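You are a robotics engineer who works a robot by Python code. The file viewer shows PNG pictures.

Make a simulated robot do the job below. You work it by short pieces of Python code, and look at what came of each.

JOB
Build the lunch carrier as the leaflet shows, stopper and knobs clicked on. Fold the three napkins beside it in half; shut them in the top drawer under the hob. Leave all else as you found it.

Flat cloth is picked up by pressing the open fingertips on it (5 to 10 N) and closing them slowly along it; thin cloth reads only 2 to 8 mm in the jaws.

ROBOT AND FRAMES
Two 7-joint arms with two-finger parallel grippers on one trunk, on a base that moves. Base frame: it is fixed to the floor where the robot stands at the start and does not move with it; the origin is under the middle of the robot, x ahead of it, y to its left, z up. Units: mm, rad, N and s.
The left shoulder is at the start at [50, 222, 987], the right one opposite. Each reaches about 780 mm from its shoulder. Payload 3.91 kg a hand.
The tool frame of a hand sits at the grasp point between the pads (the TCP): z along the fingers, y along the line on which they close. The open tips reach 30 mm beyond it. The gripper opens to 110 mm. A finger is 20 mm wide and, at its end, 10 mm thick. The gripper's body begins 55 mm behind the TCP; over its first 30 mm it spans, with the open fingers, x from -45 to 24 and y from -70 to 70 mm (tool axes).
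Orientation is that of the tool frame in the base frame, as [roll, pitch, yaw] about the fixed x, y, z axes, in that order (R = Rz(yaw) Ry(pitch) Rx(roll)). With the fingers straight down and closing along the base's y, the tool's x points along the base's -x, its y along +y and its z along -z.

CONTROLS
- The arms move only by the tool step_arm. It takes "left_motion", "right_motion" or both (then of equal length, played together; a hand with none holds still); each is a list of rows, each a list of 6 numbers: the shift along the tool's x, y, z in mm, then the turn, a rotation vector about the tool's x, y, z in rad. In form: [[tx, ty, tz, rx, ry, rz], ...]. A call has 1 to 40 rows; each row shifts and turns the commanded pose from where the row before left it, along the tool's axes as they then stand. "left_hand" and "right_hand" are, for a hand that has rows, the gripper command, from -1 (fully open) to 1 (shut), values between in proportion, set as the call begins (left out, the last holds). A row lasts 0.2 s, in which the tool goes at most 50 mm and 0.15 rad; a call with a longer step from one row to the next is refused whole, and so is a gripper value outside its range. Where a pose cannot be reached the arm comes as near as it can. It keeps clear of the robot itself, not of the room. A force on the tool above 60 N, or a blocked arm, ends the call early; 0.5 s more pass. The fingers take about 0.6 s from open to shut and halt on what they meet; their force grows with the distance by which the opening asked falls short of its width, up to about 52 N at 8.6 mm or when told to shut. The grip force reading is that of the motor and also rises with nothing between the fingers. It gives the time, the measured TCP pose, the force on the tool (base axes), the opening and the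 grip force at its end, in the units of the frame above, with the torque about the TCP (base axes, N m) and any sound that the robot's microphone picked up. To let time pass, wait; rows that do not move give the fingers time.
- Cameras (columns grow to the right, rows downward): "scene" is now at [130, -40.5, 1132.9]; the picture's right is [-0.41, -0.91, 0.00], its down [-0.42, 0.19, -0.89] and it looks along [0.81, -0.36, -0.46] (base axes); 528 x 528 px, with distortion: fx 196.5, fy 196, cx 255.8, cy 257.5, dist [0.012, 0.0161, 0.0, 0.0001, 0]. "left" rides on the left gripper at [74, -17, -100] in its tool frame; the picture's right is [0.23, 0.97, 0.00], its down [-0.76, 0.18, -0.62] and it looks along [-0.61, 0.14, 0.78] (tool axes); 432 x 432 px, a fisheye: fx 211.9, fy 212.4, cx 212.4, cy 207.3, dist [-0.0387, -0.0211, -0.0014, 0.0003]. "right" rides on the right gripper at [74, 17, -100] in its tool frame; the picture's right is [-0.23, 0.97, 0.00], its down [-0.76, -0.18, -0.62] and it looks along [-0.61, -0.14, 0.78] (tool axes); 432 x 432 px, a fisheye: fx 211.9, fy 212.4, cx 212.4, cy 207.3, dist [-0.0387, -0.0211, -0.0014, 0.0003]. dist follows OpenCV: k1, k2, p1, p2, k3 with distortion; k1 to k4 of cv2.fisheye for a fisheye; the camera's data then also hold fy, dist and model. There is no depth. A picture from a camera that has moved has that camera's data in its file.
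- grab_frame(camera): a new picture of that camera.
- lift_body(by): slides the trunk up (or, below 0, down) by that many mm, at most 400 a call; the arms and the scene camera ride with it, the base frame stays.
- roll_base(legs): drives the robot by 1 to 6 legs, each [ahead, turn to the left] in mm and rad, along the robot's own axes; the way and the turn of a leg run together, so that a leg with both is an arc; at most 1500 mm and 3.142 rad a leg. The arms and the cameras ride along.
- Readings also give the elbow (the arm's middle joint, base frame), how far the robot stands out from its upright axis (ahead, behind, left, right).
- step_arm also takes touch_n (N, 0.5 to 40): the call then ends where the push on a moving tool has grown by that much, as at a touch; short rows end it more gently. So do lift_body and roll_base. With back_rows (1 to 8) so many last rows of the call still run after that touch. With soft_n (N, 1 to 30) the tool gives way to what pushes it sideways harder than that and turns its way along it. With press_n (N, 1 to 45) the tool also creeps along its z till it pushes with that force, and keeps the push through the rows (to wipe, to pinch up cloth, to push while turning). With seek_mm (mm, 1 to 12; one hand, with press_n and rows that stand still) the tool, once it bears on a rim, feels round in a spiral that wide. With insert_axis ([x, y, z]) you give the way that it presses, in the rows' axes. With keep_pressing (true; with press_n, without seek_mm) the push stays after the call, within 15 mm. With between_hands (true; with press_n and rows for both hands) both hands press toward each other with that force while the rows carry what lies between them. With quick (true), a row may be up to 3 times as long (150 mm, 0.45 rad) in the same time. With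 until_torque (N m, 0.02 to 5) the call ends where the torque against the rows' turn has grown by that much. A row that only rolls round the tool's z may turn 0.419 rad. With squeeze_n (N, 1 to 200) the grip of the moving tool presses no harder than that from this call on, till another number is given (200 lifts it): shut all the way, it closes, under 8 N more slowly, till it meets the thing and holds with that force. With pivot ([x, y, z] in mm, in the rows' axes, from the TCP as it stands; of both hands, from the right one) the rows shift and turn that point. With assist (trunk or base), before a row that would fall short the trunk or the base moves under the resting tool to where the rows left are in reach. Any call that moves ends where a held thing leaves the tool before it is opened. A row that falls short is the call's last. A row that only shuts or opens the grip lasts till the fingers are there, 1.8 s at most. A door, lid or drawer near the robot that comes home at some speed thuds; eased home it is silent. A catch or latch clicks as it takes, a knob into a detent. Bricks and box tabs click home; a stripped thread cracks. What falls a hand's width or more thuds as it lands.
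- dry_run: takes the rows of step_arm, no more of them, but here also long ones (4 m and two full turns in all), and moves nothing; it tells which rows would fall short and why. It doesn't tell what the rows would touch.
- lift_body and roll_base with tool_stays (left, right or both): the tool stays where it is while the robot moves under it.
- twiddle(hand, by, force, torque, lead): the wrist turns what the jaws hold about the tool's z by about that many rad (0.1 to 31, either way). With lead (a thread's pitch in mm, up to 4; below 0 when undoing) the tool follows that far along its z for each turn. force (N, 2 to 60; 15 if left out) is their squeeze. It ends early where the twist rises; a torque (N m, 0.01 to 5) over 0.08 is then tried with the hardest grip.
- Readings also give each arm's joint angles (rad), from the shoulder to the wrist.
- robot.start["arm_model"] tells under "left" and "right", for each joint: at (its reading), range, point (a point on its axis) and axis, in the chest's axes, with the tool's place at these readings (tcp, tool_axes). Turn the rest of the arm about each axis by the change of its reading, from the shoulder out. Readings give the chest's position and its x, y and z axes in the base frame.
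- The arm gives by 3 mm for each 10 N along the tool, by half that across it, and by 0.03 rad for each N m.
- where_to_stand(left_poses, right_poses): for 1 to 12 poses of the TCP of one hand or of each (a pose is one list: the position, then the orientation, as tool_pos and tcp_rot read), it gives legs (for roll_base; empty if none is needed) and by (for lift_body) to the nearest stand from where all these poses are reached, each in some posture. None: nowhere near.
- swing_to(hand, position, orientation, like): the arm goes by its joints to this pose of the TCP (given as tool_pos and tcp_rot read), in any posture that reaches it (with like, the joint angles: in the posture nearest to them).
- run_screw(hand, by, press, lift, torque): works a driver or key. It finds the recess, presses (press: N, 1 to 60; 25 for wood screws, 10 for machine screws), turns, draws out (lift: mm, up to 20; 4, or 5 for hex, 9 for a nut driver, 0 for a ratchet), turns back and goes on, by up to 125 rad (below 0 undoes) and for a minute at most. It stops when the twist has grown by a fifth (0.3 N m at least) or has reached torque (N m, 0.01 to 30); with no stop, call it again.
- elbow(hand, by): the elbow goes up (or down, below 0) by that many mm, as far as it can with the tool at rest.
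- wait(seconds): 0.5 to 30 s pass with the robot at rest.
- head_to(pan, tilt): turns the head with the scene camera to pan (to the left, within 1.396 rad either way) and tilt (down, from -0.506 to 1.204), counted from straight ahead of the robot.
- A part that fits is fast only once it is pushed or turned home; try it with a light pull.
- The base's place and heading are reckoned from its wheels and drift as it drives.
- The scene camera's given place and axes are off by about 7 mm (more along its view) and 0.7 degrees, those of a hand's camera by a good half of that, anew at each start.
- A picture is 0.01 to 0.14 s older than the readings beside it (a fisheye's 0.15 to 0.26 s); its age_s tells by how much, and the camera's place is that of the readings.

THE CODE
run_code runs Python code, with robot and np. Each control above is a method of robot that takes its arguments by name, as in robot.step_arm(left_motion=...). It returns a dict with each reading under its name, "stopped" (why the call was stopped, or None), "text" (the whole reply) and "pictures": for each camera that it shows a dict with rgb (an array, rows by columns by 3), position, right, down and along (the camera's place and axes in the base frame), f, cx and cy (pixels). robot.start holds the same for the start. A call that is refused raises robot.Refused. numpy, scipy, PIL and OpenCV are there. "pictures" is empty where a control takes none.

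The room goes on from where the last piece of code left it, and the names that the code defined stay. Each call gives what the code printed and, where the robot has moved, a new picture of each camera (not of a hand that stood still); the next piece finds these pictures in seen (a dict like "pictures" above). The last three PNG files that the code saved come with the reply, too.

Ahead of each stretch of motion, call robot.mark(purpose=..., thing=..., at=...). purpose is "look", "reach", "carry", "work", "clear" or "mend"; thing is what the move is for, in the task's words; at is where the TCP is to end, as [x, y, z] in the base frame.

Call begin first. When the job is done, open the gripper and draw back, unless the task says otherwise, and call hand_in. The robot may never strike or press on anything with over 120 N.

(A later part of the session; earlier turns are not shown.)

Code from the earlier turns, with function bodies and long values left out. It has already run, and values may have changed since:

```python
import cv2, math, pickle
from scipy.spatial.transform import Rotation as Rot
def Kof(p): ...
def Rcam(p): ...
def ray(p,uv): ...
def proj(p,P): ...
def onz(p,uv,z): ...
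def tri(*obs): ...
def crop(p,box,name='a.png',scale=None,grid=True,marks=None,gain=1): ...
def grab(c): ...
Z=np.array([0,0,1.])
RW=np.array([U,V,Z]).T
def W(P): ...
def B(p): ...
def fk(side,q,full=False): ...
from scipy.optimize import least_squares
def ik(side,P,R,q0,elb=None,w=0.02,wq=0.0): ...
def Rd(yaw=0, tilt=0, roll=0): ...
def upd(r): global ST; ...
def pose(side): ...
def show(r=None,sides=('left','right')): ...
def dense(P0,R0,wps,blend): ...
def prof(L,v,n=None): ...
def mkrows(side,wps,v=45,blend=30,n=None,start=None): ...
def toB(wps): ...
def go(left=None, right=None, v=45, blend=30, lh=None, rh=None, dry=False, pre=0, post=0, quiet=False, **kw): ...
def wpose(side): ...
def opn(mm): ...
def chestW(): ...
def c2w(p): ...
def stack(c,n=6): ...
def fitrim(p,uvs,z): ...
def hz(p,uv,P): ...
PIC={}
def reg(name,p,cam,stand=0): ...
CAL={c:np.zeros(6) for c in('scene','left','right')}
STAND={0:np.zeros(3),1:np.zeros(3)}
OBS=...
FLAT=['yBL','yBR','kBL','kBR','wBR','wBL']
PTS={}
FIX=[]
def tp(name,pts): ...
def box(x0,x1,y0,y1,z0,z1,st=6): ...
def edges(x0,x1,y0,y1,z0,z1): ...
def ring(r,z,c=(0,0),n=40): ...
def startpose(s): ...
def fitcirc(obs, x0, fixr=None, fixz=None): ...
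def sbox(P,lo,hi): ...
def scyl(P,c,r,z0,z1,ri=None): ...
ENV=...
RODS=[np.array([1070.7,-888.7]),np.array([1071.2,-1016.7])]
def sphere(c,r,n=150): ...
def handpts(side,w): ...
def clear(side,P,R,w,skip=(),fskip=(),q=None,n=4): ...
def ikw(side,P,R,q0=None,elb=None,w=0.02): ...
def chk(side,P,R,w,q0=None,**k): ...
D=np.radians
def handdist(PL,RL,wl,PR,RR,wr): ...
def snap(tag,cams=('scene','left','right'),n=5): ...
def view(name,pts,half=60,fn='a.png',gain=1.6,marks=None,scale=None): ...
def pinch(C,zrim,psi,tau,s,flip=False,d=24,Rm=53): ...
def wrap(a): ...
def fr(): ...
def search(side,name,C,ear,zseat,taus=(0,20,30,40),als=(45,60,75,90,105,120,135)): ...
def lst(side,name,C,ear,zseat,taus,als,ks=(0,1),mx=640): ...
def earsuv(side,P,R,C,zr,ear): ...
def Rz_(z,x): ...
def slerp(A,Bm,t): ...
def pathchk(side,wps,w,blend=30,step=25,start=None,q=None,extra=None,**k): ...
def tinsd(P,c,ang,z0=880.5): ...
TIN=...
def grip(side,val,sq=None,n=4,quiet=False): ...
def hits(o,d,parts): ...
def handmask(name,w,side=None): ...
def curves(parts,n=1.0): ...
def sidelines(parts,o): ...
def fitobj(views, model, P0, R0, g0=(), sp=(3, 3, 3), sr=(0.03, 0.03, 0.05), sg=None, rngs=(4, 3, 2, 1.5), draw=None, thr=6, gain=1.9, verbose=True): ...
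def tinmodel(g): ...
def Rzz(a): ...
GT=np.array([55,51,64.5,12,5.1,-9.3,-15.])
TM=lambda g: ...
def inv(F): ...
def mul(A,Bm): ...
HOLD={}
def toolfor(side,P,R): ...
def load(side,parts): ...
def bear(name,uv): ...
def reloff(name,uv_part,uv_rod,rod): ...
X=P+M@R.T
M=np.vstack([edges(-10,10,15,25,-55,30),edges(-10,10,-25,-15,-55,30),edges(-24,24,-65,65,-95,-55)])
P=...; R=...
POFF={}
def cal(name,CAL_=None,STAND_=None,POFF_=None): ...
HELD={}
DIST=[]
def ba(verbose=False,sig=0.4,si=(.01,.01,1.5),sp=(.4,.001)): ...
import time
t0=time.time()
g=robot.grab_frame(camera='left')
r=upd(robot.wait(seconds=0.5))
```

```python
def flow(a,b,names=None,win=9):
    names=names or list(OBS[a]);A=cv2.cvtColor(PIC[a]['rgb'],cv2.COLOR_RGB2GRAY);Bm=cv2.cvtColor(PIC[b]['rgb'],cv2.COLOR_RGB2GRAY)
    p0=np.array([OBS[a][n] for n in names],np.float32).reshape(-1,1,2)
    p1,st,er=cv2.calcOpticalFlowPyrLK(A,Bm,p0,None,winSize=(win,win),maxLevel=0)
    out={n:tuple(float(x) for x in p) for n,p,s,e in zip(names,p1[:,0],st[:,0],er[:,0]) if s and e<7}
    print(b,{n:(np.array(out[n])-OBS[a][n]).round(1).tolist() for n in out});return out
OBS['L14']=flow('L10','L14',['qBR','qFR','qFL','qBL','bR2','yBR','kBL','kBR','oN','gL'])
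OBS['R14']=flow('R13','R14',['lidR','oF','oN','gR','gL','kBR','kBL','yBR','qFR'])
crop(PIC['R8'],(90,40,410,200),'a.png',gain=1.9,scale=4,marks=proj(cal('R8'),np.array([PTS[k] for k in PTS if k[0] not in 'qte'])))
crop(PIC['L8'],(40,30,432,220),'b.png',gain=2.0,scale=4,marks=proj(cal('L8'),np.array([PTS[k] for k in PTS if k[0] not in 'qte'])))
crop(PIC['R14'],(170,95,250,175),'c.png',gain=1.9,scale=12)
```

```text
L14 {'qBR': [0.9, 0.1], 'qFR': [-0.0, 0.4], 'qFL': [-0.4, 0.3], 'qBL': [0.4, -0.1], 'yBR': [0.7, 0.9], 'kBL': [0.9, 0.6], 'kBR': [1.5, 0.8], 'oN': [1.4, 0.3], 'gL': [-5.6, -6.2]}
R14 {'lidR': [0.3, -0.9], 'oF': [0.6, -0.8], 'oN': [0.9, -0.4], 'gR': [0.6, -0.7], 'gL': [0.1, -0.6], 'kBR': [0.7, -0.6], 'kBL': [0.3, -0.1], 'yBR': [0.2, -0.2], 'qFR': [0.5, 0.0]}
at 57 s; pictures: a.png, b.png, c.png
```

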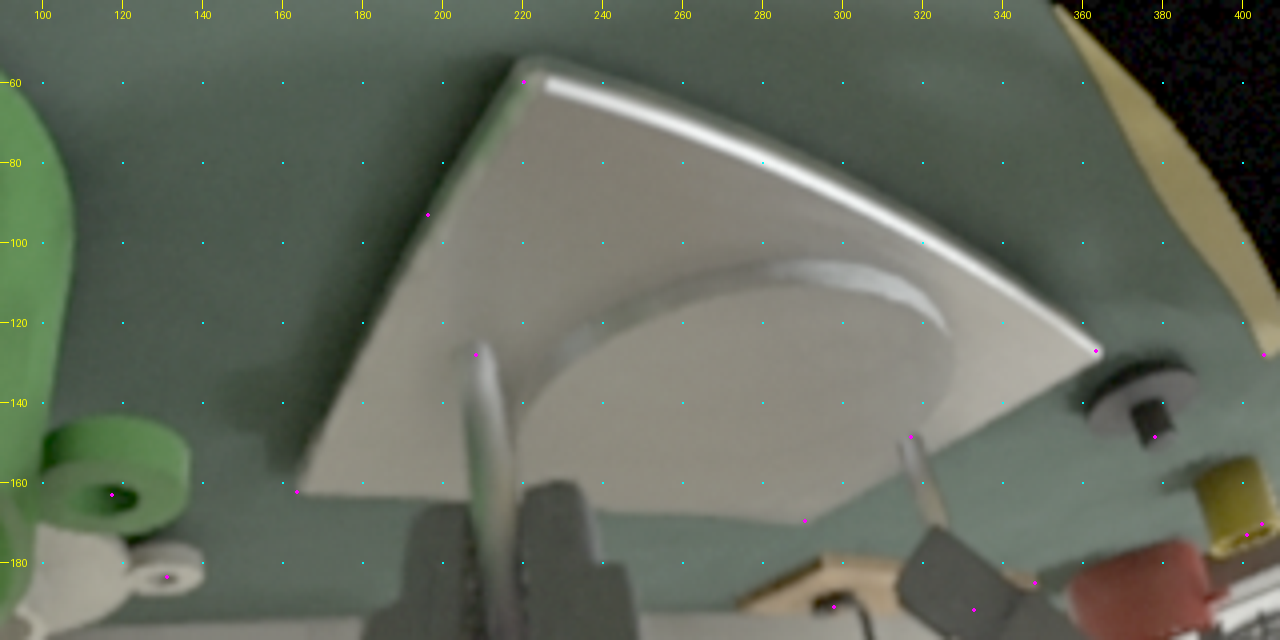

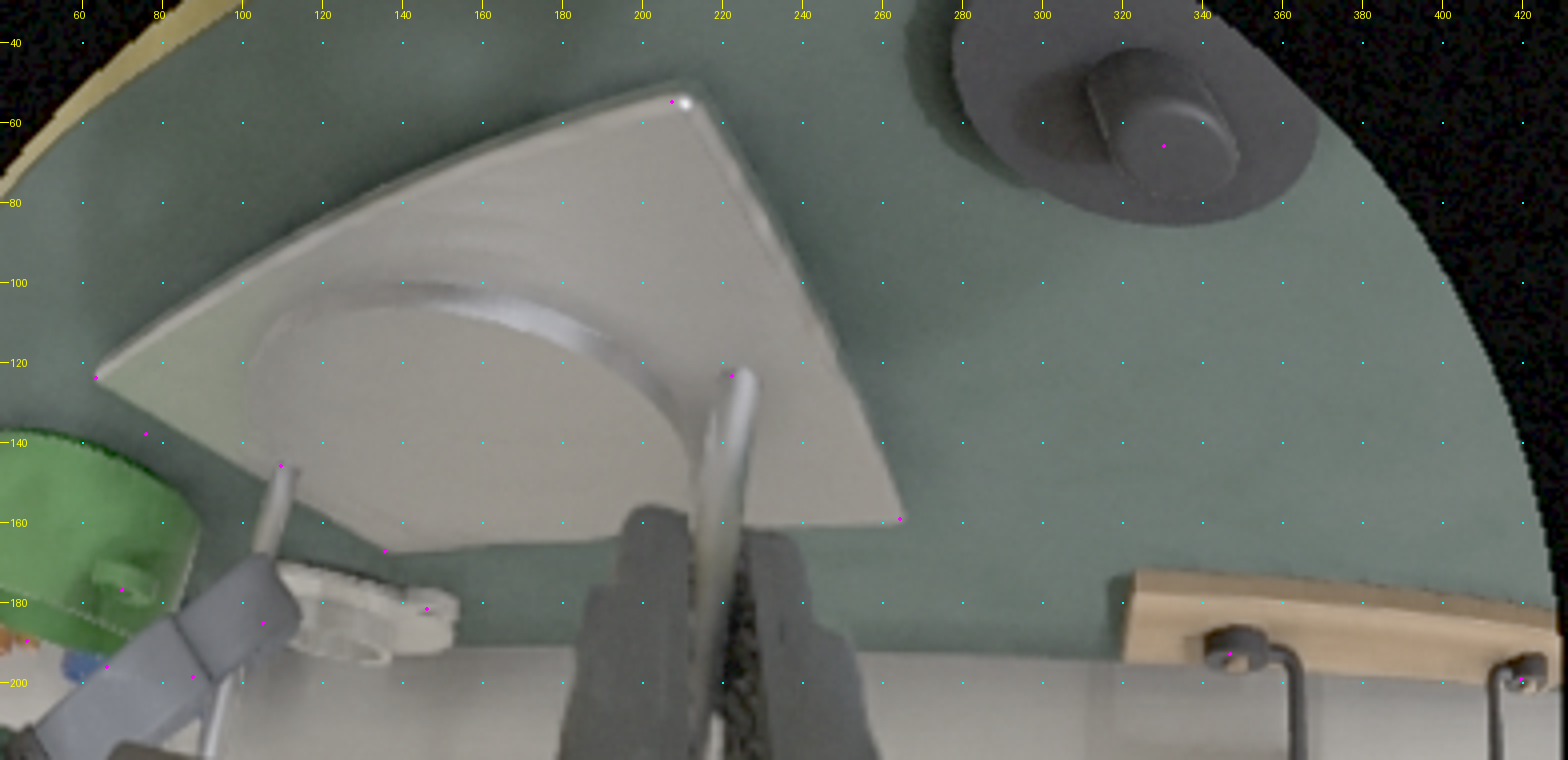

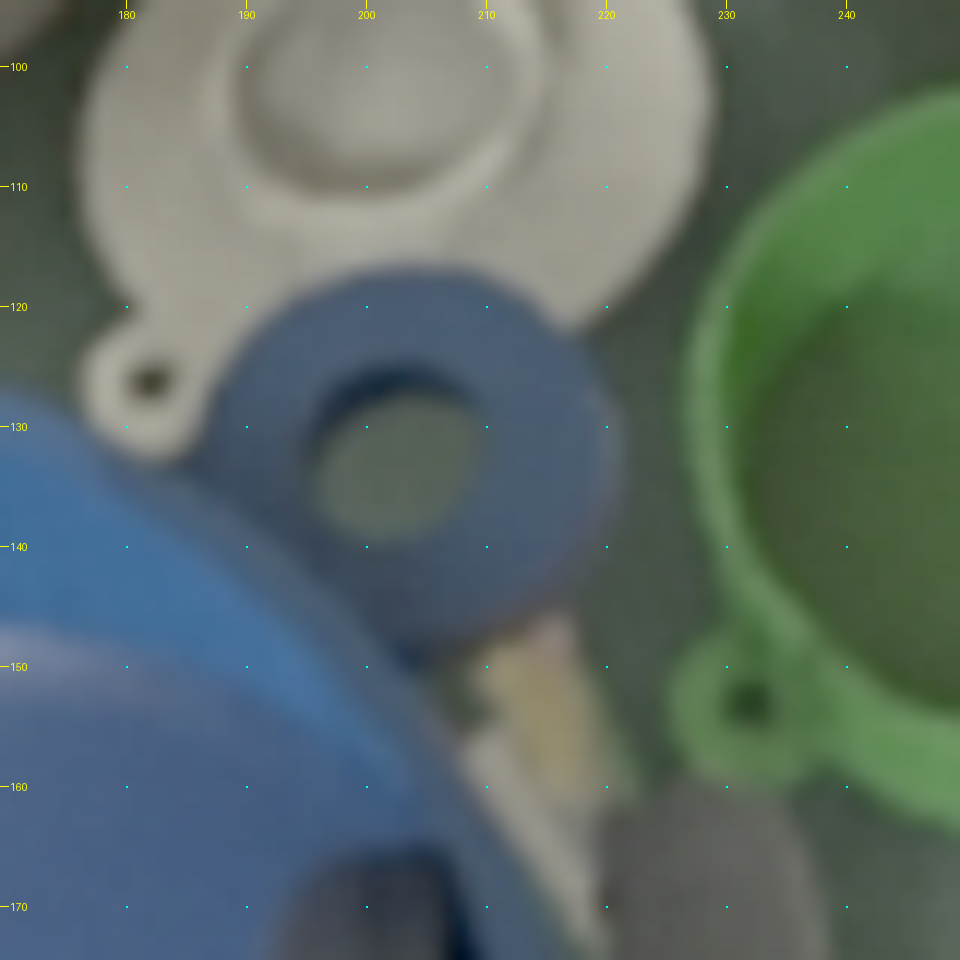

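```python
import inspect
STALE={'L7','R7','L10','R10','R11','R13','L9','R9'}
def ba(verbose=False,sig=0.4,si=(.002,.002,.3),sp=(.4,.001)):
    names=sorted({n for o in OBS.values() for n in o if sum(n in oo for oo in OBS.values())>1})
    X0=np.array([tri(*[(cal(k),o[n]) for k,o in OBS.items() if n in o])[0] for n in names]);cams=list(CAL);sts=[s for s in STAND if s];pk=[k for k in OBS if OBS[k]]
    sc=np.array([1,1,1,.001,.001,.001,.001,.001,1,1]);n0=30+3*len(sts);n1=n0+6*len(pk)
    def unpack(x):
        C={c:x[10*i:10*i+10]*sc for i,c in enumerate(cams)}
        S={0:np.zeros(3)};S.update({s:x[30+3*i:33+3*i]*np.array([1,1,.001]) for i,s in enumerate(sts)})
        return C,S,{k:x[n0+6*i:n0+6*i+6]*sc[:6] for i,k in enumerate(pk)},x[n1:].reshape(-1,3)
    def f(x,det=False):
        C,S,O,X=unpack(x);e=[];lab=[]
        for k,o in OBS.items():
            ns=[n for n in o if n in names]
            if not ns: continue
            d=proj(cal(k,C,S,O),X[[names.index(n) for n in ns]]).reshape(-1,2)-np.array([o[n] for n in ns])
            e.append(d.ravel()/sig);lab+=[(k,n,dd) for n,dd in zip(ns,d)]
        for c in cams:
            s=(4.5,.008) if c=='scene' else (2.5,.0045);e.append(C[c]/np.r_[[s[0]]*3,[s[1]]*3,si[0],si[1],si[2],si[2]])
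        for s in sts: e.append(S[s]/np.array([3,3,.004]))
        for k in pk: e.append(O[k]/(np.r_[[3]*3,[.006]*3] if k in STALE else np.r_[[sp[0]]*3,[sp[1]]*3]))
        z=np.array([X[names.index(n),2] for n in FLAT if n in names]);e.append((z-z.mean())/0.4)
        for fn in CONS: e.append(np.atleast_1d(fn(dict(zip(names,X)))))
        return lab if det else np.concatenate(e)
    x0=np.r_[np.concatenate([CAL[c]/sc for c in cams]),np.concatenate([STAND[s]*np.array([1,1,1000]) for s in sts]),np.zeros(6*len(pk)),X0.ravel()]
    s=least_squares(f,x0,loss='soft_l1',f_scale=2,max_nfev=40)
    C,S,O,X=unpack(s.x);CAL.update(C);STAND.update(S);POFF.update(O);PTS.update(zip(names,X))
    lab=f(s.x,True);print('cost',round(s.cost,1),'rms',np.sqrt(np.mean([l[2]**2 for l in lab])).round(2),[(l[0],l[1],l[2].round(1)) for l in lab if np.linalg.norm(l[2])>1.0])
    sd=np.sqrt(np.diag(np.linalg.inv(s.jac.T@s.jac)))
    for i,c in enumerate(cams): print(c,s.x[10*i:10*i+6].round(1),'+-',sd[10*i:10*i+6].round(1))
    print('; '.join(f'{n} {PTS[n].round(1)}' for n in names if verbose is True or (verbose and n in verbose)))
CONS=[lambda X:(X['tL'][2]-X['tR'][2])/.3,lambda X:(X['tR'][:2]-X['bR2'][:2])/.5,lambda X:(X['rLt'][:2]-X['rLb'][:2])/.5,lambda X:(X['rRt'][:2]-X['rRb'][:2])/.5,
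      lambda X:np.array([X[k][2]-X['pBL'][2] for k in('pBR','pFL','pFR','qBL','qBR','qFL','qFR')])/.7]
OBS['L14'].pop('gL');OBS['L14'].update(tL=(159,110),lidL=(185.5,138));OBS.pop('L13');OBS['S13'].pop('eL');OBS.pop('R13')
OBS['R14']['lidL']=(182,126.2)
OBS['R8']=dict(gL=(117.2,163.7),lidL=(131.5,184),stop=(378.7,148.5),yBL=(406.3,128.7),a1=(164.3,162),a2=(290,170),a3=(364.5,127.7),a4=(224.5,60.5))
OBS['L8']=dict(stop=(333,67.5),hR=(347.5,193.5),hL=(420.3,200),a1=(136.5,167.3),a2=(265,160),a3=(210.7,55.5),a4=(63.3,124))
ba(True)
RODS[0]=PTS['tL'][:2].copy();RODS[1]=PTS['tR'][:2].copy()
F=mul(PIC['R14']['tool'],HOLD['right'])
Pt,Rt_,g=fitobj([('R14',7,None),('L14',30,None,[(155,0,215,34)]),('S14',None,None,[(268,220,330,266)])],tinmodel,*F,GT,sg=[.5,2,.3,.3,.3,1,1],draw='a.png',sp=(4,4,4),sr=(.02,.02,.03),rngs=(6,5,4,3,2,1.5),thr=3)
E=np.array([Pt+Rt_@[s*64.2,0,g[5]] for s in(1,-1)]);print(Pt,E,RODS)
n1,o1=reloff('L14',[(144,90.3)],[(159.5,111),(165.3,115.7),(198,143.3),(225,167.5)],RODS[0])
n3,o3=reloff('R14',[(202.6,132)],[(213.3,149),(216.5,157)],RODS[1])
```

```text
cost 79.5 rms 0.26 [('L10', 'gL', array([1.2, 0.3]))]
scene [-5.7 -1.9 -0.6 -5.   2.8  9.6] +- [1.6 1.6 1.8 2.9 2.1 1.7]
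left [ -2.    0.6   2.1 -12.6   5.5  -3.3] +- [0.8 0.8 1.  2.2 2.2 1.5]
right [-1.1  1.2  1.2 -1.7 -5.  -0.4] +- [0.8 0.9 1.  2.2 2.3 1.5]
a1 [ 1135.7 -1038.1   888.7]; a2 [1137.6 -873.7  888.5]; a3 [1014.5 -873.   888.8]; a4 [ 1014.  -1035.7   888.5]; bFL [1180.5 -617.2  886.1]; bR2 [ 1038.8 -1041.2   892.9]; blL [ 1184.3 -1234.    923.4]; blR [ 1180.7 -1362.4   933.7]; cup [1024.9 -653.2  913.7]; gL [ 1064.9 -1081.8   924.7]; gR [ 1051.5 -1210.7   924.3]; hL [1209.2 -653.2  895.1]; hR [1210.9 -780.6  894. ]; k1 [1024.8 -564.8  897.9]; k2 [ 995.3 -516.8  898.8]; kBL [  959.2 -1074.2   881.6]; kBR [  963.6 -1323.8   881.5]; lidL [ 1189.8 -1066.3   889.8]; lidR [ 1196.4 -1193.8   891.5]; oF [ 1109.3 -1332.9   924.5]; oN [  977.1 -1336.    924.9]; pBL [1136.6 -872.9  888.7]; pBR [ 1136.4 -1038.3   888.9]; pFL [1014.6 -873.5  888.6]; pFR [ 1014.7 -1037.1   888. ]; qBL [1099.7 -896.4  888.7]; qBR [ 1101.1 -1061.6   888.7]; qFL [ 976.2 -896.9  888.7]; qFR [  975.9 -1059.1   889.6]; rLb [1074.4 -890.3  890. ]; rLt [1074.3 -890.5 1129.1]; rRb [ 1074.  -1018.9   890.8]; rRt [ 1074.1 -1018.6  1129.2]; stop [1021.6 -816.   898.4]; tL [1039.  -915.6 1127.8]; tR [ 1038.6 -1041.2  1127.7]; wBL [ 960.7 -475.6  881.6]; wBR [ 961.  -725.9  881.4]; yBL [ 967.3 -782.9  881.9]; yBR [  954.4 -1032.7   881.4]
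n [109, 137, 127] med 0.18 dP [-3.75 -0.7   3.35] drot deg [ 1.07 -0.35  1.45] g [ 54.77  50.45  64.09  11.86   5.08 -11.04 -15.09]
[1034.403 -978.55  1163.468] [[ 1031.37   -914.32   1153.034]
 [ 1036.965 -1042.593  1151.824]] [array([1038.993, -915.623]), array([ 1038.617, -1041.224])]
L14 rod bearings (mm) [0.3 0.3 0.5 0.8] n [0.74 0.67] off -5.52
R14 rod bearings (mm) [-3.  -2.1] n [0.36 0.93] off 0.6
at 57 s; pictures: t.png, a.png
```

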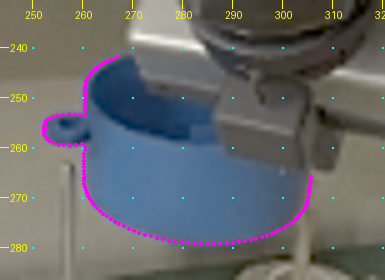

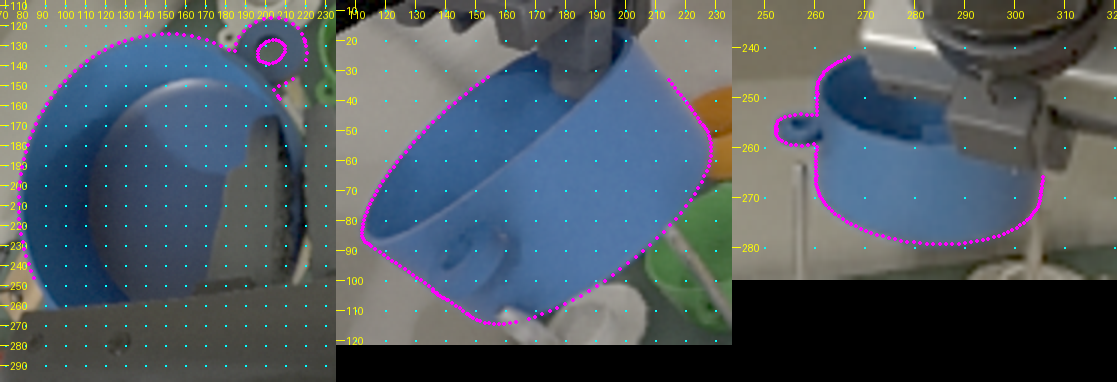

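```python
GT=np.array([54.8,50.5,64.1,11.9,5.1,-11,-15.5])
HOLD['right']=mul(inv(PIC['R14']['tool']),(Pt,Rt_))
RODS[0]=np.array([1039.3,-915.5]);RODS[1]=np.array([1038.2,-1043.5])
c,fa=fr();Ph,Rh=toolfor('right',np.r_[c,1149],Rzz(fa))
r=go(right=[(Ph,Rh)],v=8,post=2)
snap('15')
def earcheck(side,tag,views,parts=TM,E=64.1,zt=-11,**k):
    F=mul(PIC[side[0].upper()+tag]['tool'],HOLD[side])
    Pt,Rt_,g=fitobj(views,parts,*F,**{**dict(draw='a.png',sp=(2,2,2),sr=(.015,.015,.03),thr=3),**k})
    Ee=np.array([Pt+Rt_@[s*E,0,zt] for s in(1,-1)]);print('pos',Pt.round(1),'tilt',Rt_[:,2].round(3),'ears-rods',(Ee[:,:2]-RODS).round(1).tolist(),'z',Ee[:,2].round(1));return Pt,Rt_
Pt,Rt_=earcheck('right','15',[('R15',7,None),('L15',30,None,[(165,0,225,44)]),('S15',None,None,[(268,220,330,272)])])
T=np.array([np.r_[RODS[0],1128],np.r_[RODS[1],1128]])
view('R15',T[1],28,'b.png',marks=T,gain=2,scale=14);view('L15',T[0],30,'c.png',marks=T,gain=2,scale=14)
```

```text
t 57.8 stopped: None | base [132.9, -949.7, -0.454] chest [132.6, -950.3, 1222.8] out [540.0, 290.0, 290.0, 420.0]
  right W [ 1003.  -1014.8  1143.2] z [ 0.507 -0.428 -0.748] y [-0.649 -0.761 -0.004] F [ 2.   1.7 -3. ] T [-0.26  0.3   0.02] w 6.7 g 40.0 elb [  789. -1197.  1282.] q [1.806, 0.574, -1.648, 1.847, 1.082, -1.801, -1.293]
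  >> right joints allow a turn about the tool's z of: [4.363, -1.745]
n [106, 138, 123] med 0.22 dP [ 0.05 -0.23  0.07] drot deg [ 0.3  -0.31  0.25] g []
pos [1038.6 -979.9 1148.7] tilt [-0.001 -0.003  1.   ] ears-rods [[-0.4, -0.3], [0.0, -0.5]] z [1137.9 1137.5]
at 58 s; pictures: scene, right, a.png, b.png, c.png
```

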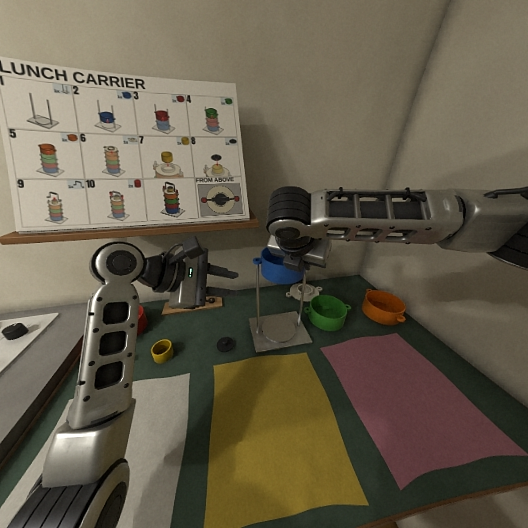

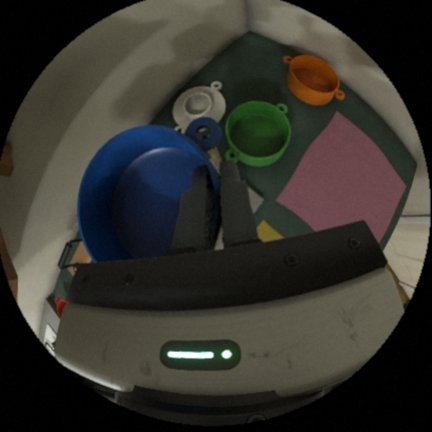

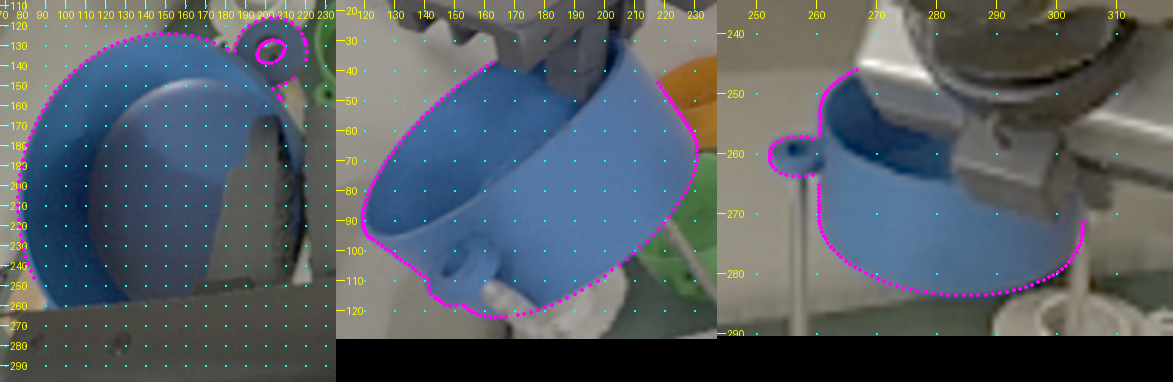

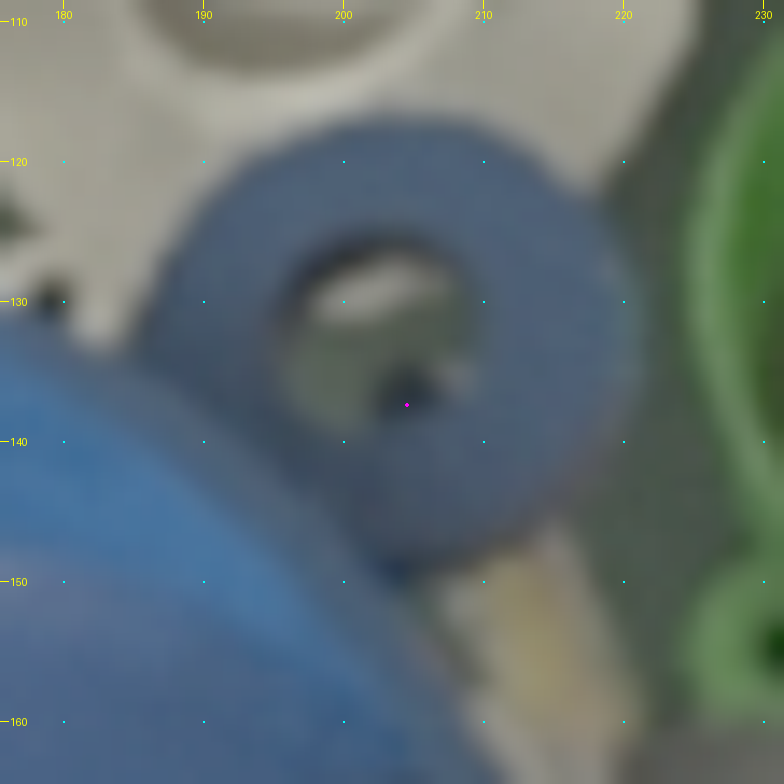

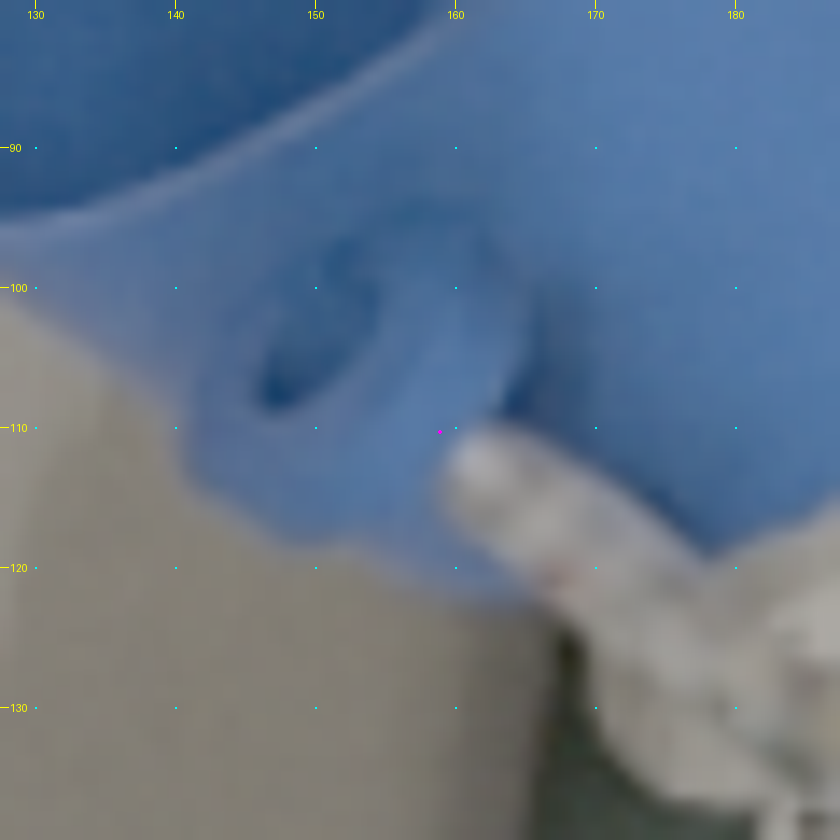

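```python
P,R=wpose('right')
r=go(right=[(P+[0.2,0.3,-36],None)],v=5,touch_n=6,post=2)
snap('16',('left','right'),3)
view('R16',T[1],35,'b.png',gain=2,scale=8);view('L16',T[0],45,'c.png',gain=2,scale=8)
```

```text
t 60.2 stopped: None | base [132.9, -949.7, -0.454] chest [132.5, -950.3, 1222.8] out [540.0, 290.0, 290.0, 430.0]
  right W [ 1003.2 -1014.3  1107.8] z [ 0.508 -0.428 -0.748] y [-0.648 -0.761 -0.004] F [ 2.2  1.5 -1.6] T [-0.14  0.37 -0.07] w 6.7 g 40.0 elb [  793. -1198.  1265.] q [1.742, 0.576, -1.684, 1.864, 1.019, -1.763, -1.248]
  >> right joints allow a turn about the tool's z of: [4.363, -1.92]
at 60 s; pictures: scene, right, b.png, c.png
```

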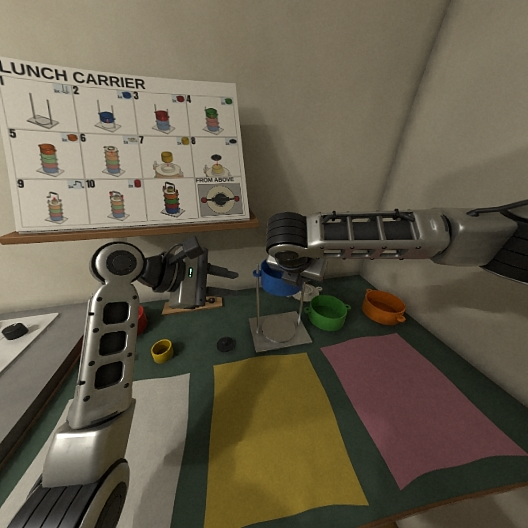

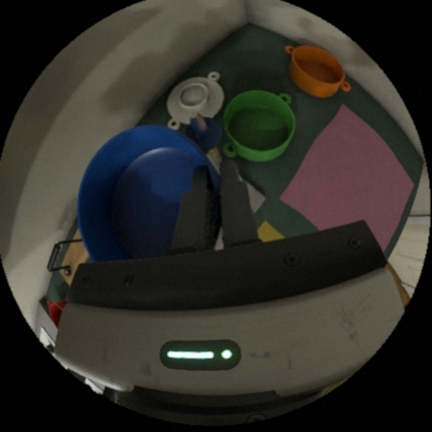

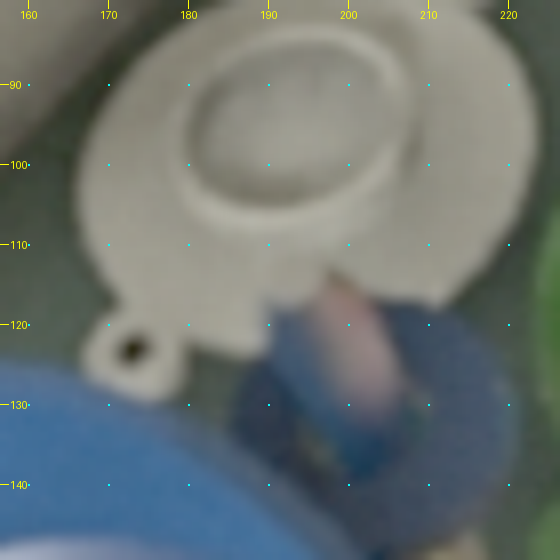

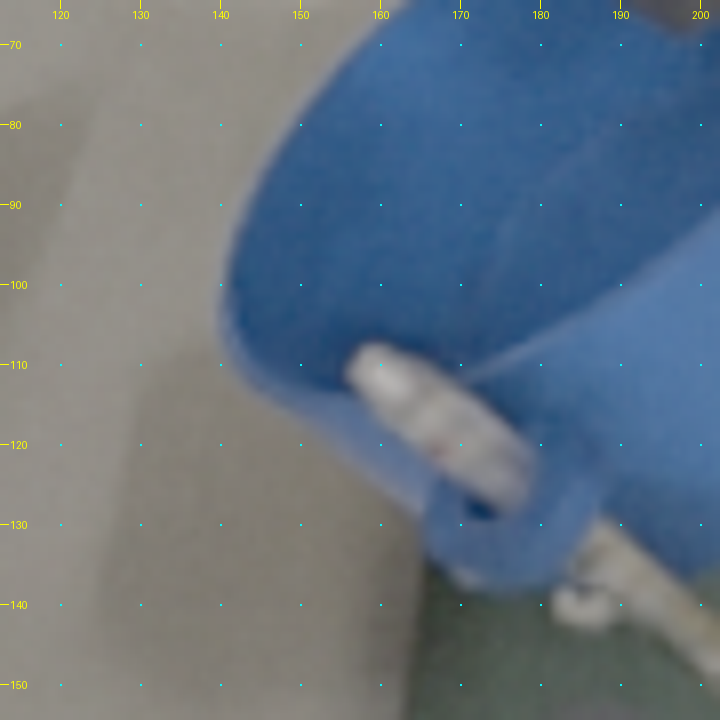

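```python
P,R=wpose('right')
pathchk('right',[(np.r_[P[:2],938],R)],20,skip=('blue',),step=20)
r=go(right=[(np.r_[P[:2],950],None)],v=22)
r=go(right=[(np.r_[P[:2],930],None)],v=3,touch_n=6,post=2)
```

```text
right len 171 ikerr 0 qend [ 1.44  0.51 -1.88  1.75  0.72 -1.55 -1.06] limit margin [1.23 0.91 0.68 0.64 1.84 0.24 1.75] elb [  802. -1182.  1182.] 
    [((16.5, 0.0), ('fing', 'rodR')), ((24.9, 0.12), ('body', 'rodL')), ((26.8, 0.99), ('fing', 'table')), ((30.7, 0.7), ('cam', 'rodR')), ((38.2, 0.0), ('body', 'leaflet'))]
t 62.4 stopped: None | base [131.6, -948.7, -0.453] chest [132.6, -950.5, 1222.4] out [540.0, 290.0, 290.0, 420.0]
  right W [ 1002.6 -1014.4   949.6] z [ 0.508 -0.428 -0.748] y [-0.649 -0.761 -0.005] F [ 3.4  0.4 -1.2] T [-0.05  0.31 -0.01] w 6.7 g 40.2 elb [  802. -1184.  1189.] q [1.468, 0.52, -1.881, 1.772, 0.74, -1.56, -1.063]
  >> right joints allow a turn about the tool's z of: [5.236, -2.269]
t 63.7 stopped: stopped in row 4 (right hand): the force on the tool changed by as much as was asked; the commanded pose now lies on the row's line, as far along as the tool got | base [131.6, -948.7, -0.453] chest [132.3, -950.2, 1222.3] out [540.0, 290.0, 290.0, 420.0]
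  right W [ 1002.6 -1014.5   947.2] z [ 0.507 -0.425 -0.75 ] y [-0.647 -0.762 -0.006] F [ 2.5  0.1 -0.3] T [ 0.13  0.48 -0.04] w 6.7 g 39.7 elb [  803. -1185.  1187.] q [1.463, 0.52, -1.88, 1.768, 0.737, -1.555, -1.063]
  >> right joints allow a turn about the tool's z of: [5.236, -2.269]
  >> stopped in row 4 (right hand): the force on the tool changed by as much as was asked; the commanded pose now lies on the row's line, as far along as the tool got
at 64 s; pictures: scene, right
```

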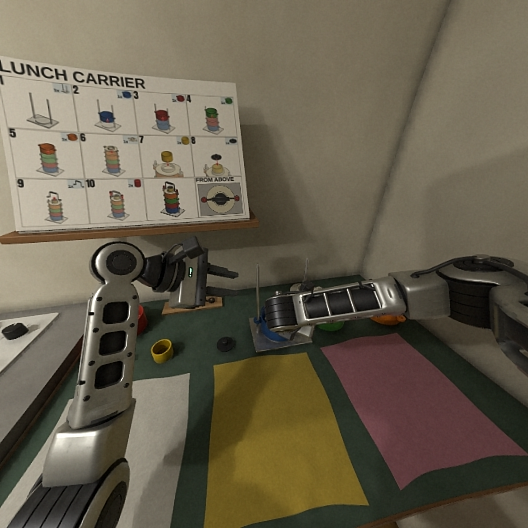

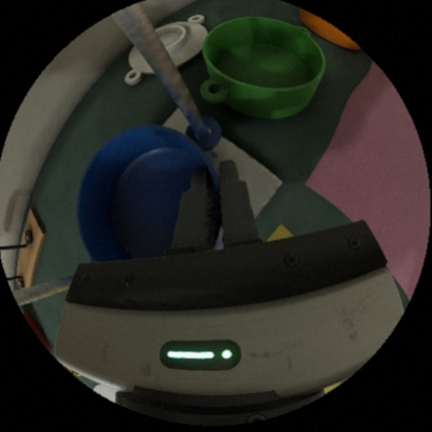

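```python
P,R=wpose('right')
r=go(right=[(np.r_[P[:2],934],None)],v=2,touch_n=9,post=2)
r=upd(robot.wait(seconds=.5));show(r,['right'])
snap('17',n=3)
view('L17',np.r_[c,920],60,'c.png',gain=2);view('S17',np.r_[c,920],40,'b.png',gain=2)
```

```text
t 65.2 stopped: stopped in row 5 (right hand): the force on the tool changed by as much as was asked; the commanded pose now lies on the row's line, as far along as the tool got | base [131.6, -948.7, -0.453] chest [132.4, -950.2, 1222.3] out [540.0, 290.0, 290.0, 420.0]
  right W [ 1002.5 -1014.7   946.9] z [ 0.507 -0.421 -0.752] y [-0.648 -0.762 -0.01 ] F [ 2.5 -0.7 -0.3] T [0.2  0.41 0.04] w 6.7 g 39.6 elb [  802. -1185.  1187.] q [1.461, 0.525, -1.876, 1.772, 0.735, -1.55, -1.065]
  >> right joints allow a turn about the tool's z of: [5.236, -2.269]
  >> stopped in row 5 (right hand): the force on the tool changed by as much as was asked; the commanded pose now lies on the row's line, as far along as the tool got
t 65.8 stopped: None | base [131.5, -948.7, -0.453] chest [132.4, -950.3, 1222.4] out [540.0, 290.0, 290.0, 420.0]
  right W [ 1002.7 -1014.4   947.2] z [ 0.506 -0.425 -0.751] y [-0.647 -0.763 -0.004] F [ 3.6  0.  -0.9] T [ 0.06  0.29 -0.13] w 6.7 g 40.3 elb [  802. -1184.  1187.] q [1.461, 0.52, -1.878, 1.768, 0.738, -1.555, -1.068]
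at 66 s; pictures: scene, c.png, b.png
```

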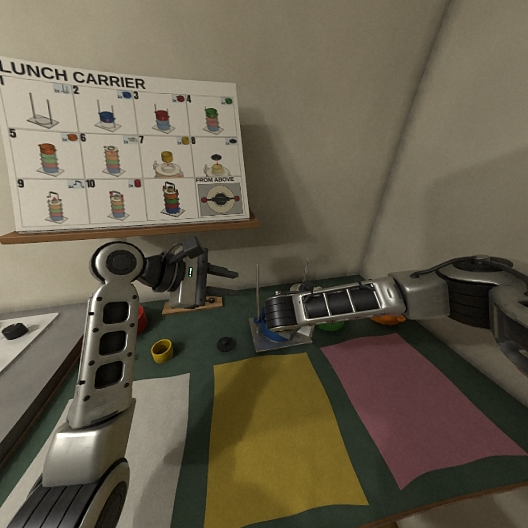

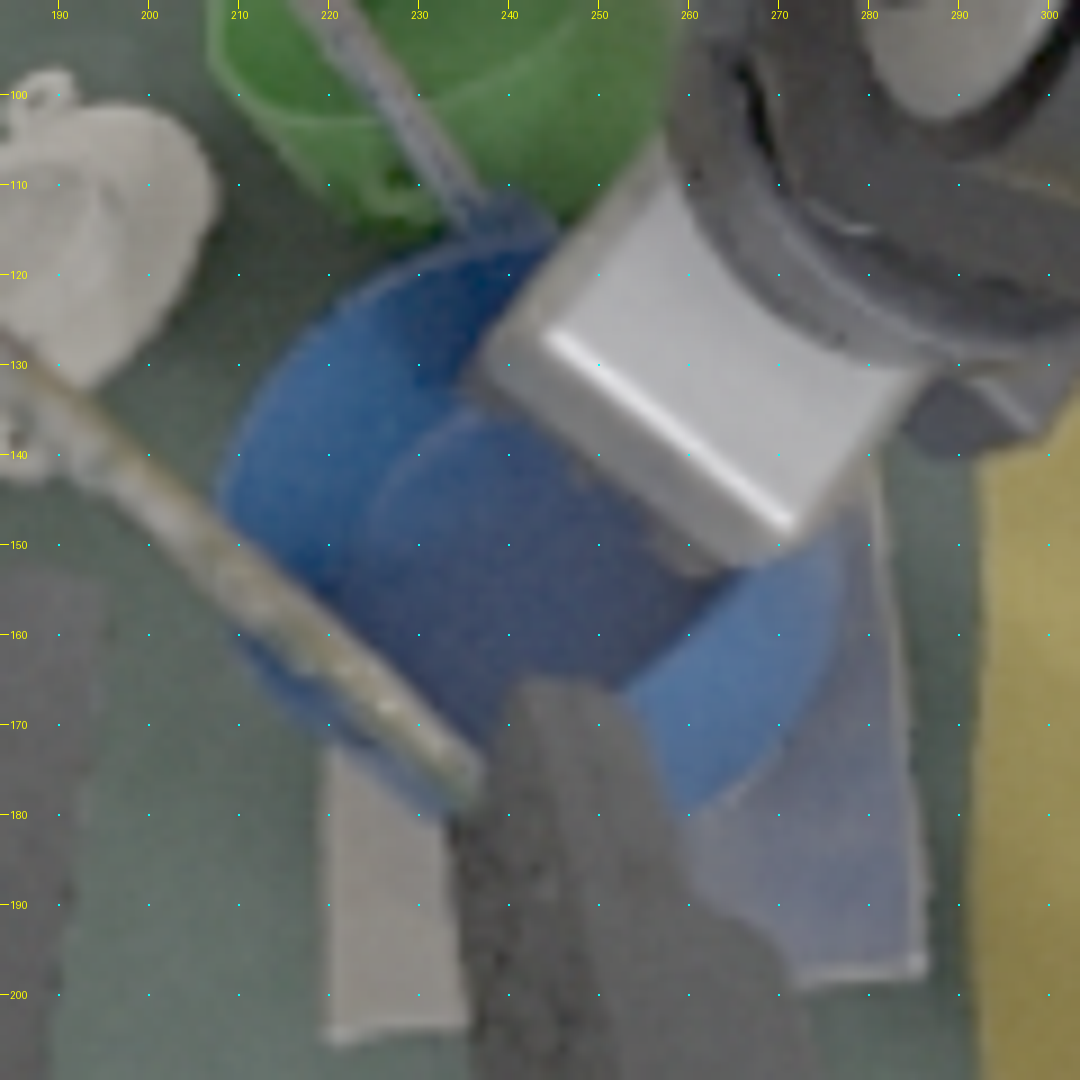

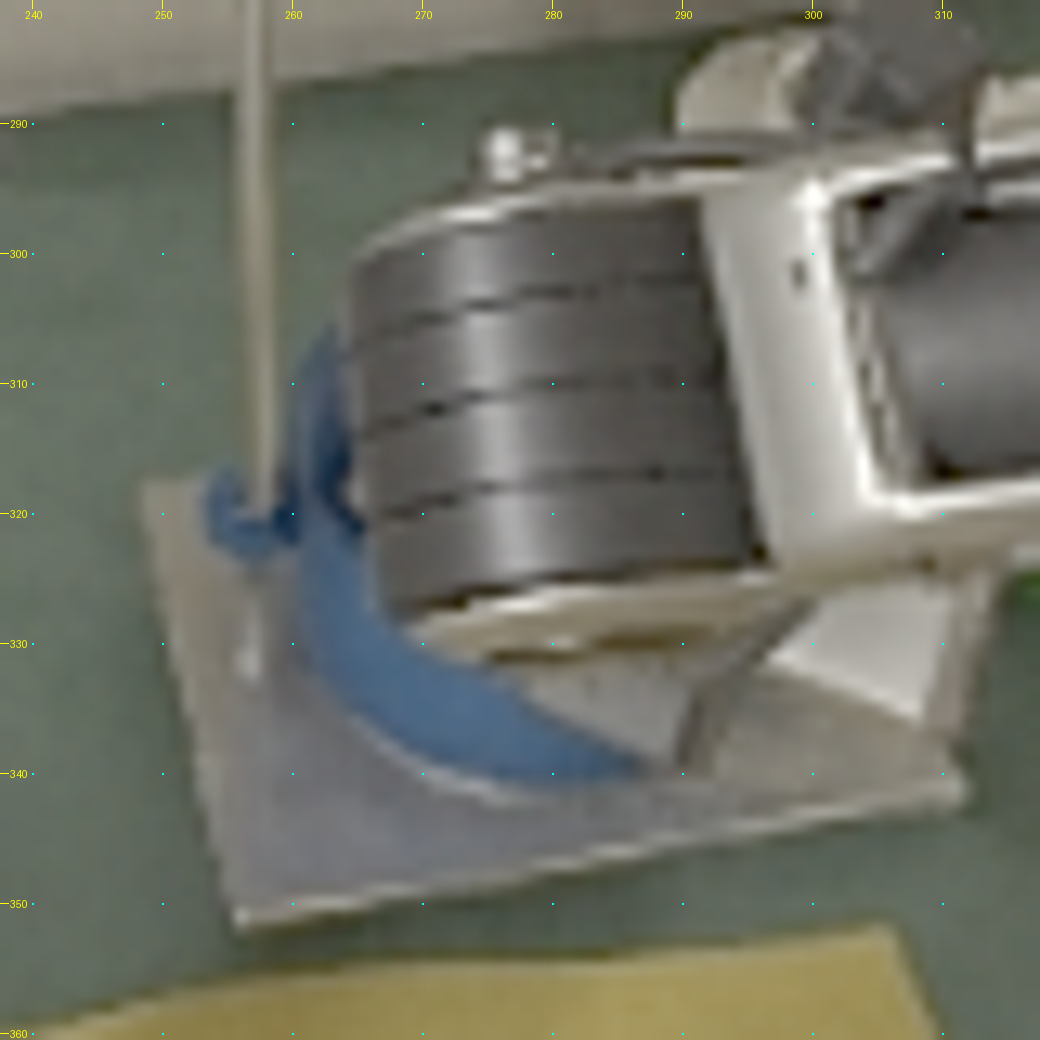

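```python
Pr_,Rr_,_=fitobj([('L6',110,None),('S7',None,None),('S4',None,None)],TM,np.array([1141,-524,935.]),Rzz(.17),sp=(4,4,1.5),sr=(1e-4,1e-4,.1),rngs=(6,4,3,2,1.5),draw='a.png',thr=3)
print(Pr_,np.degrees(np.arctan2(Rr_[1,0],Rr_[0,0])))
ZR=935.3
def tinsd(P,c,ang,z0=881.5):
    e=64.1*np.array([np.cos(ang),np.sin(ang)]);c=np.array(c)
    return np.minimum.reduce([scyl(P,c,55,z0,z0+54),scyl(P,c+e,12,z0+37,z0+43),scyl(P,c-e,12,z0+37,z0+43)])
TIN['red']=(Pr_[:2],np.arctan2(Rr_[1,0],Rr_[0,0]));TIN['blue']=(c,fa,898)
ENV['plate']=lambda P:sbox(P,(975,-1062,881),(1101,-896,890))
def search2(side,name,zrim,cands,q7s=(-2.4,0,2.4)):
    c,fa=fr();C,ear=TIN[name][:2]
    for k,al,tau,s,flip in cands:
        P,R=pinch(C,ZR,ear+k*np.pi+D(al),D(tau),s,flip,Rm=53.3)
        dist=np.linalg.norm(P-190*R[:,2]-c2w([50,222 if side=='left' else -222,0]))
        if dist>583: continue
        P2,R2=pinch(c,zrim,fa+D(al),D(tau),s,flip,Rm=53.3);P3=P2+Z*(1190-zrim)
        print((k,al,tau,s,flip),'turn',round(np.degrees(wrap(fa-ear-k*np.pi))),round(dist),clear(side,P,R,20,fskip=(name,))[0],clear(side,P2,R2,20,skip=(name,),fskip=tuple(TIN))[0],clear(side,P3,R2,8,skip=(name,))[0])
        for q7 in q7s:
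            q0=np.array([1.1,.5,-1.1,1.2,.7,-1.2,q7]);i1=ikw(side,P,R,q0);i2=ikw(side,(P+P3)/2,slerp(R,R2,.5),i1[0]);i3=ikw(side,P3,R2,i2[0]);i4=ikw(side,P2,R2,i3[0])
            if max(i[1]+300*i[2] for i in(i1,i2,i3,i4))<2: print('     ',i1[0].round(1),i3[0].round(1),i4[0].round(1));break
search2('left','red',1002,[(k,al,tau,s,True) for k in(0,1) for al,s in((40,1),(140,-1)) for tau in(30,40)])
```

```text
n [179, 172, 189] med 0.31 dP [ 0.28 -2.06  0.86] drot deg [-0.    0.   -0.71] g []
[1141.281 -526.059  935.864] 9.026908415835786
(0, 40, 30, 1, True) turn 80 579 (24.3, 'fing', 'table') (8.5, 'cam', 'rodL') (34.0, 'fing', 'leaflet')
(0, 40, 40, 1, True) turn 80 570 (22.9, 'fing', 'table') (18.1, 'fing', 'rodL') (35.1, 'fing', 'leaflet')
(1, 140, 40, -1, True) turn -100 579 (-8.0, 'body', 'handle') (18.1, 'fing', 'rodR') (29.4, 'body', 'leaflet')
      [ 1.2  0.1 -1.2  0.5  0.4 -1.3 -1.6] [ 1.5 -0.2 -1.1  1.3  0.9 -1.4 -2.5] [ 1.2 -0.1 -1.3  1.3  0.7 -1.2 -2.4]
at 66 s; pictures: t.png, a.png
```

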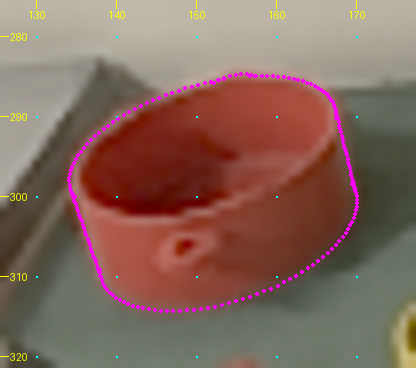

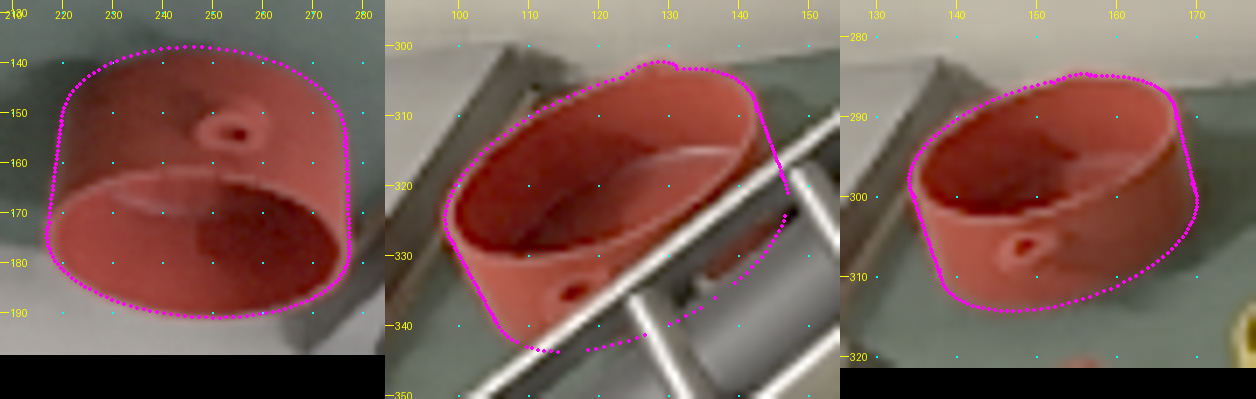

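```python
HP={}
for n,obs in dict(legLt=[('L7',(392,221.5)),('S6',(176.3,287.3)),('L6',(163.3,193.3)),('R6',(387.7,172.7))],legRt=[('L7',(341.5,221)),('S6',(202.5,284)),('R6',(366.7,178.3))],barL=[('L7',(388,223)),('S6',(178.5,286.7)),('L6',(158.8,193.2))],barR=[('L7',(346.8,221.2)),('S6',(199.5,284.5)),('L6',(126.7,188))],legLb=[('L7',(389,174.5)),('S6',(179.7,304.3)),('L6',(171,163))],legRb=[('L7',(339.3,169.5)),('S6',(205.3,300.7)),('R6',(355,153))]).items():
    HP[n],e=tri(*[(cal(k),uv) for k,uv in obs]);print(n,HP[n].round(1),e)
ENV['handle']=lambda P:np.minimum(sbox(P,(1202,-763,882),(1218,-671,975)),sbox(P,(1180,-817,882),(1240,-617,902)))
def handpts(side,w):
    sg=-1 if side=='left' else 1
    al=np.array([-0.61,-0.14*sg,0.78]);rt=np.array([-0.23*sg,0.97,0]);dn=np.cross(al,rt)
    cb=box(-19,19,-19,19,-36,2)@np.array([rt,dn,al])+np.array([74,17*sg,-100])
    h=w/2
    return dict(fing=np.vstack([box(-10,10,s*h,s*(h+10),5,30,4) for s in(-1,1)]+[box(-10,10,s*h,s*(h+15),-55,5,4) for s in(-1,1)]),
      body=np.vstack([box(-26,24,-66,66,-100,-55,5),box(-45,-26,-28,28,-100,-55,5)]+[ring(38,z) for z in range(-160,-99,10)]),cam=cb,wrist=sphere((0,0,-190),54,300))
search2('left','red',1002,[(1,al,tau,-1,True) for al in(135,142,148) for tau in(40,46)],q7s=(-2.4,))
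```

```text
legLt [1213.4 -673.8  962.3] [1.2, 0.4, 1.1, 1.0]
legRt [1210.2 -758.9  965.4] [0.1, 0.3, 0.4]
barL [1209.1 -682.4  966.7] [1.3, 0.4, 0.6]
barR [1207.4 -751.1  967.3] [1.2, 0.4, 0.7]
legLb [1207.8 -673.1  894.5] [0.5, 0.2, 0.5]
legRb [1211.3 -760.   892.2] [0.7, 0.3, 0.6]
(1, 135, 40, -1, True) turn -100 568 (17.8, 'body', 'handle') (21.1, 'fing', 'rodR') (28.3, 'body', 'leaflet')
      [ 1.2  0.2 -1.2  0.6  0.4 -1.3 -1.7] [ 1.5 -0.1 -1.1  1.3  1.  -1.4 -2.6] [ 1.2 -0.1 -1.3  1.3  0.7 -1.1 -2.5]
(1, 135, 46, -1, True) turn -100 565 (17.5, 'body', 'handle') (18.6, 'fing', 'rodR') (27.1, 'body', 'leaflet')
      [ 1.2  0.2 -1.2  0.7  0.3 -1.4 -1.6] [ 1.5 -0.1 -1.1  1.4  0.9 -1.3 -2.5] [ 1.1 -0.  -1.3  1.4  0.6 -1.1 -2.5]
(1, 142, 46, -1, True) turn -100 583 (9.7, 'body', 'handle') (14.9, 'fing', 'rodR') (30.7, 'body', 'leaflet')
      [ 1.2  0.1 -1.3  0.4  0.4 -1.3 -1.5] [ 1.5 -0.1 -1.2  1.4  0.9 -1.4 -2.4] [ 1.2 -0.1 -1.4  1.4  0.6 -1.1 -2.3]
at 66 s; pictures: none, as the robot has not moved
```

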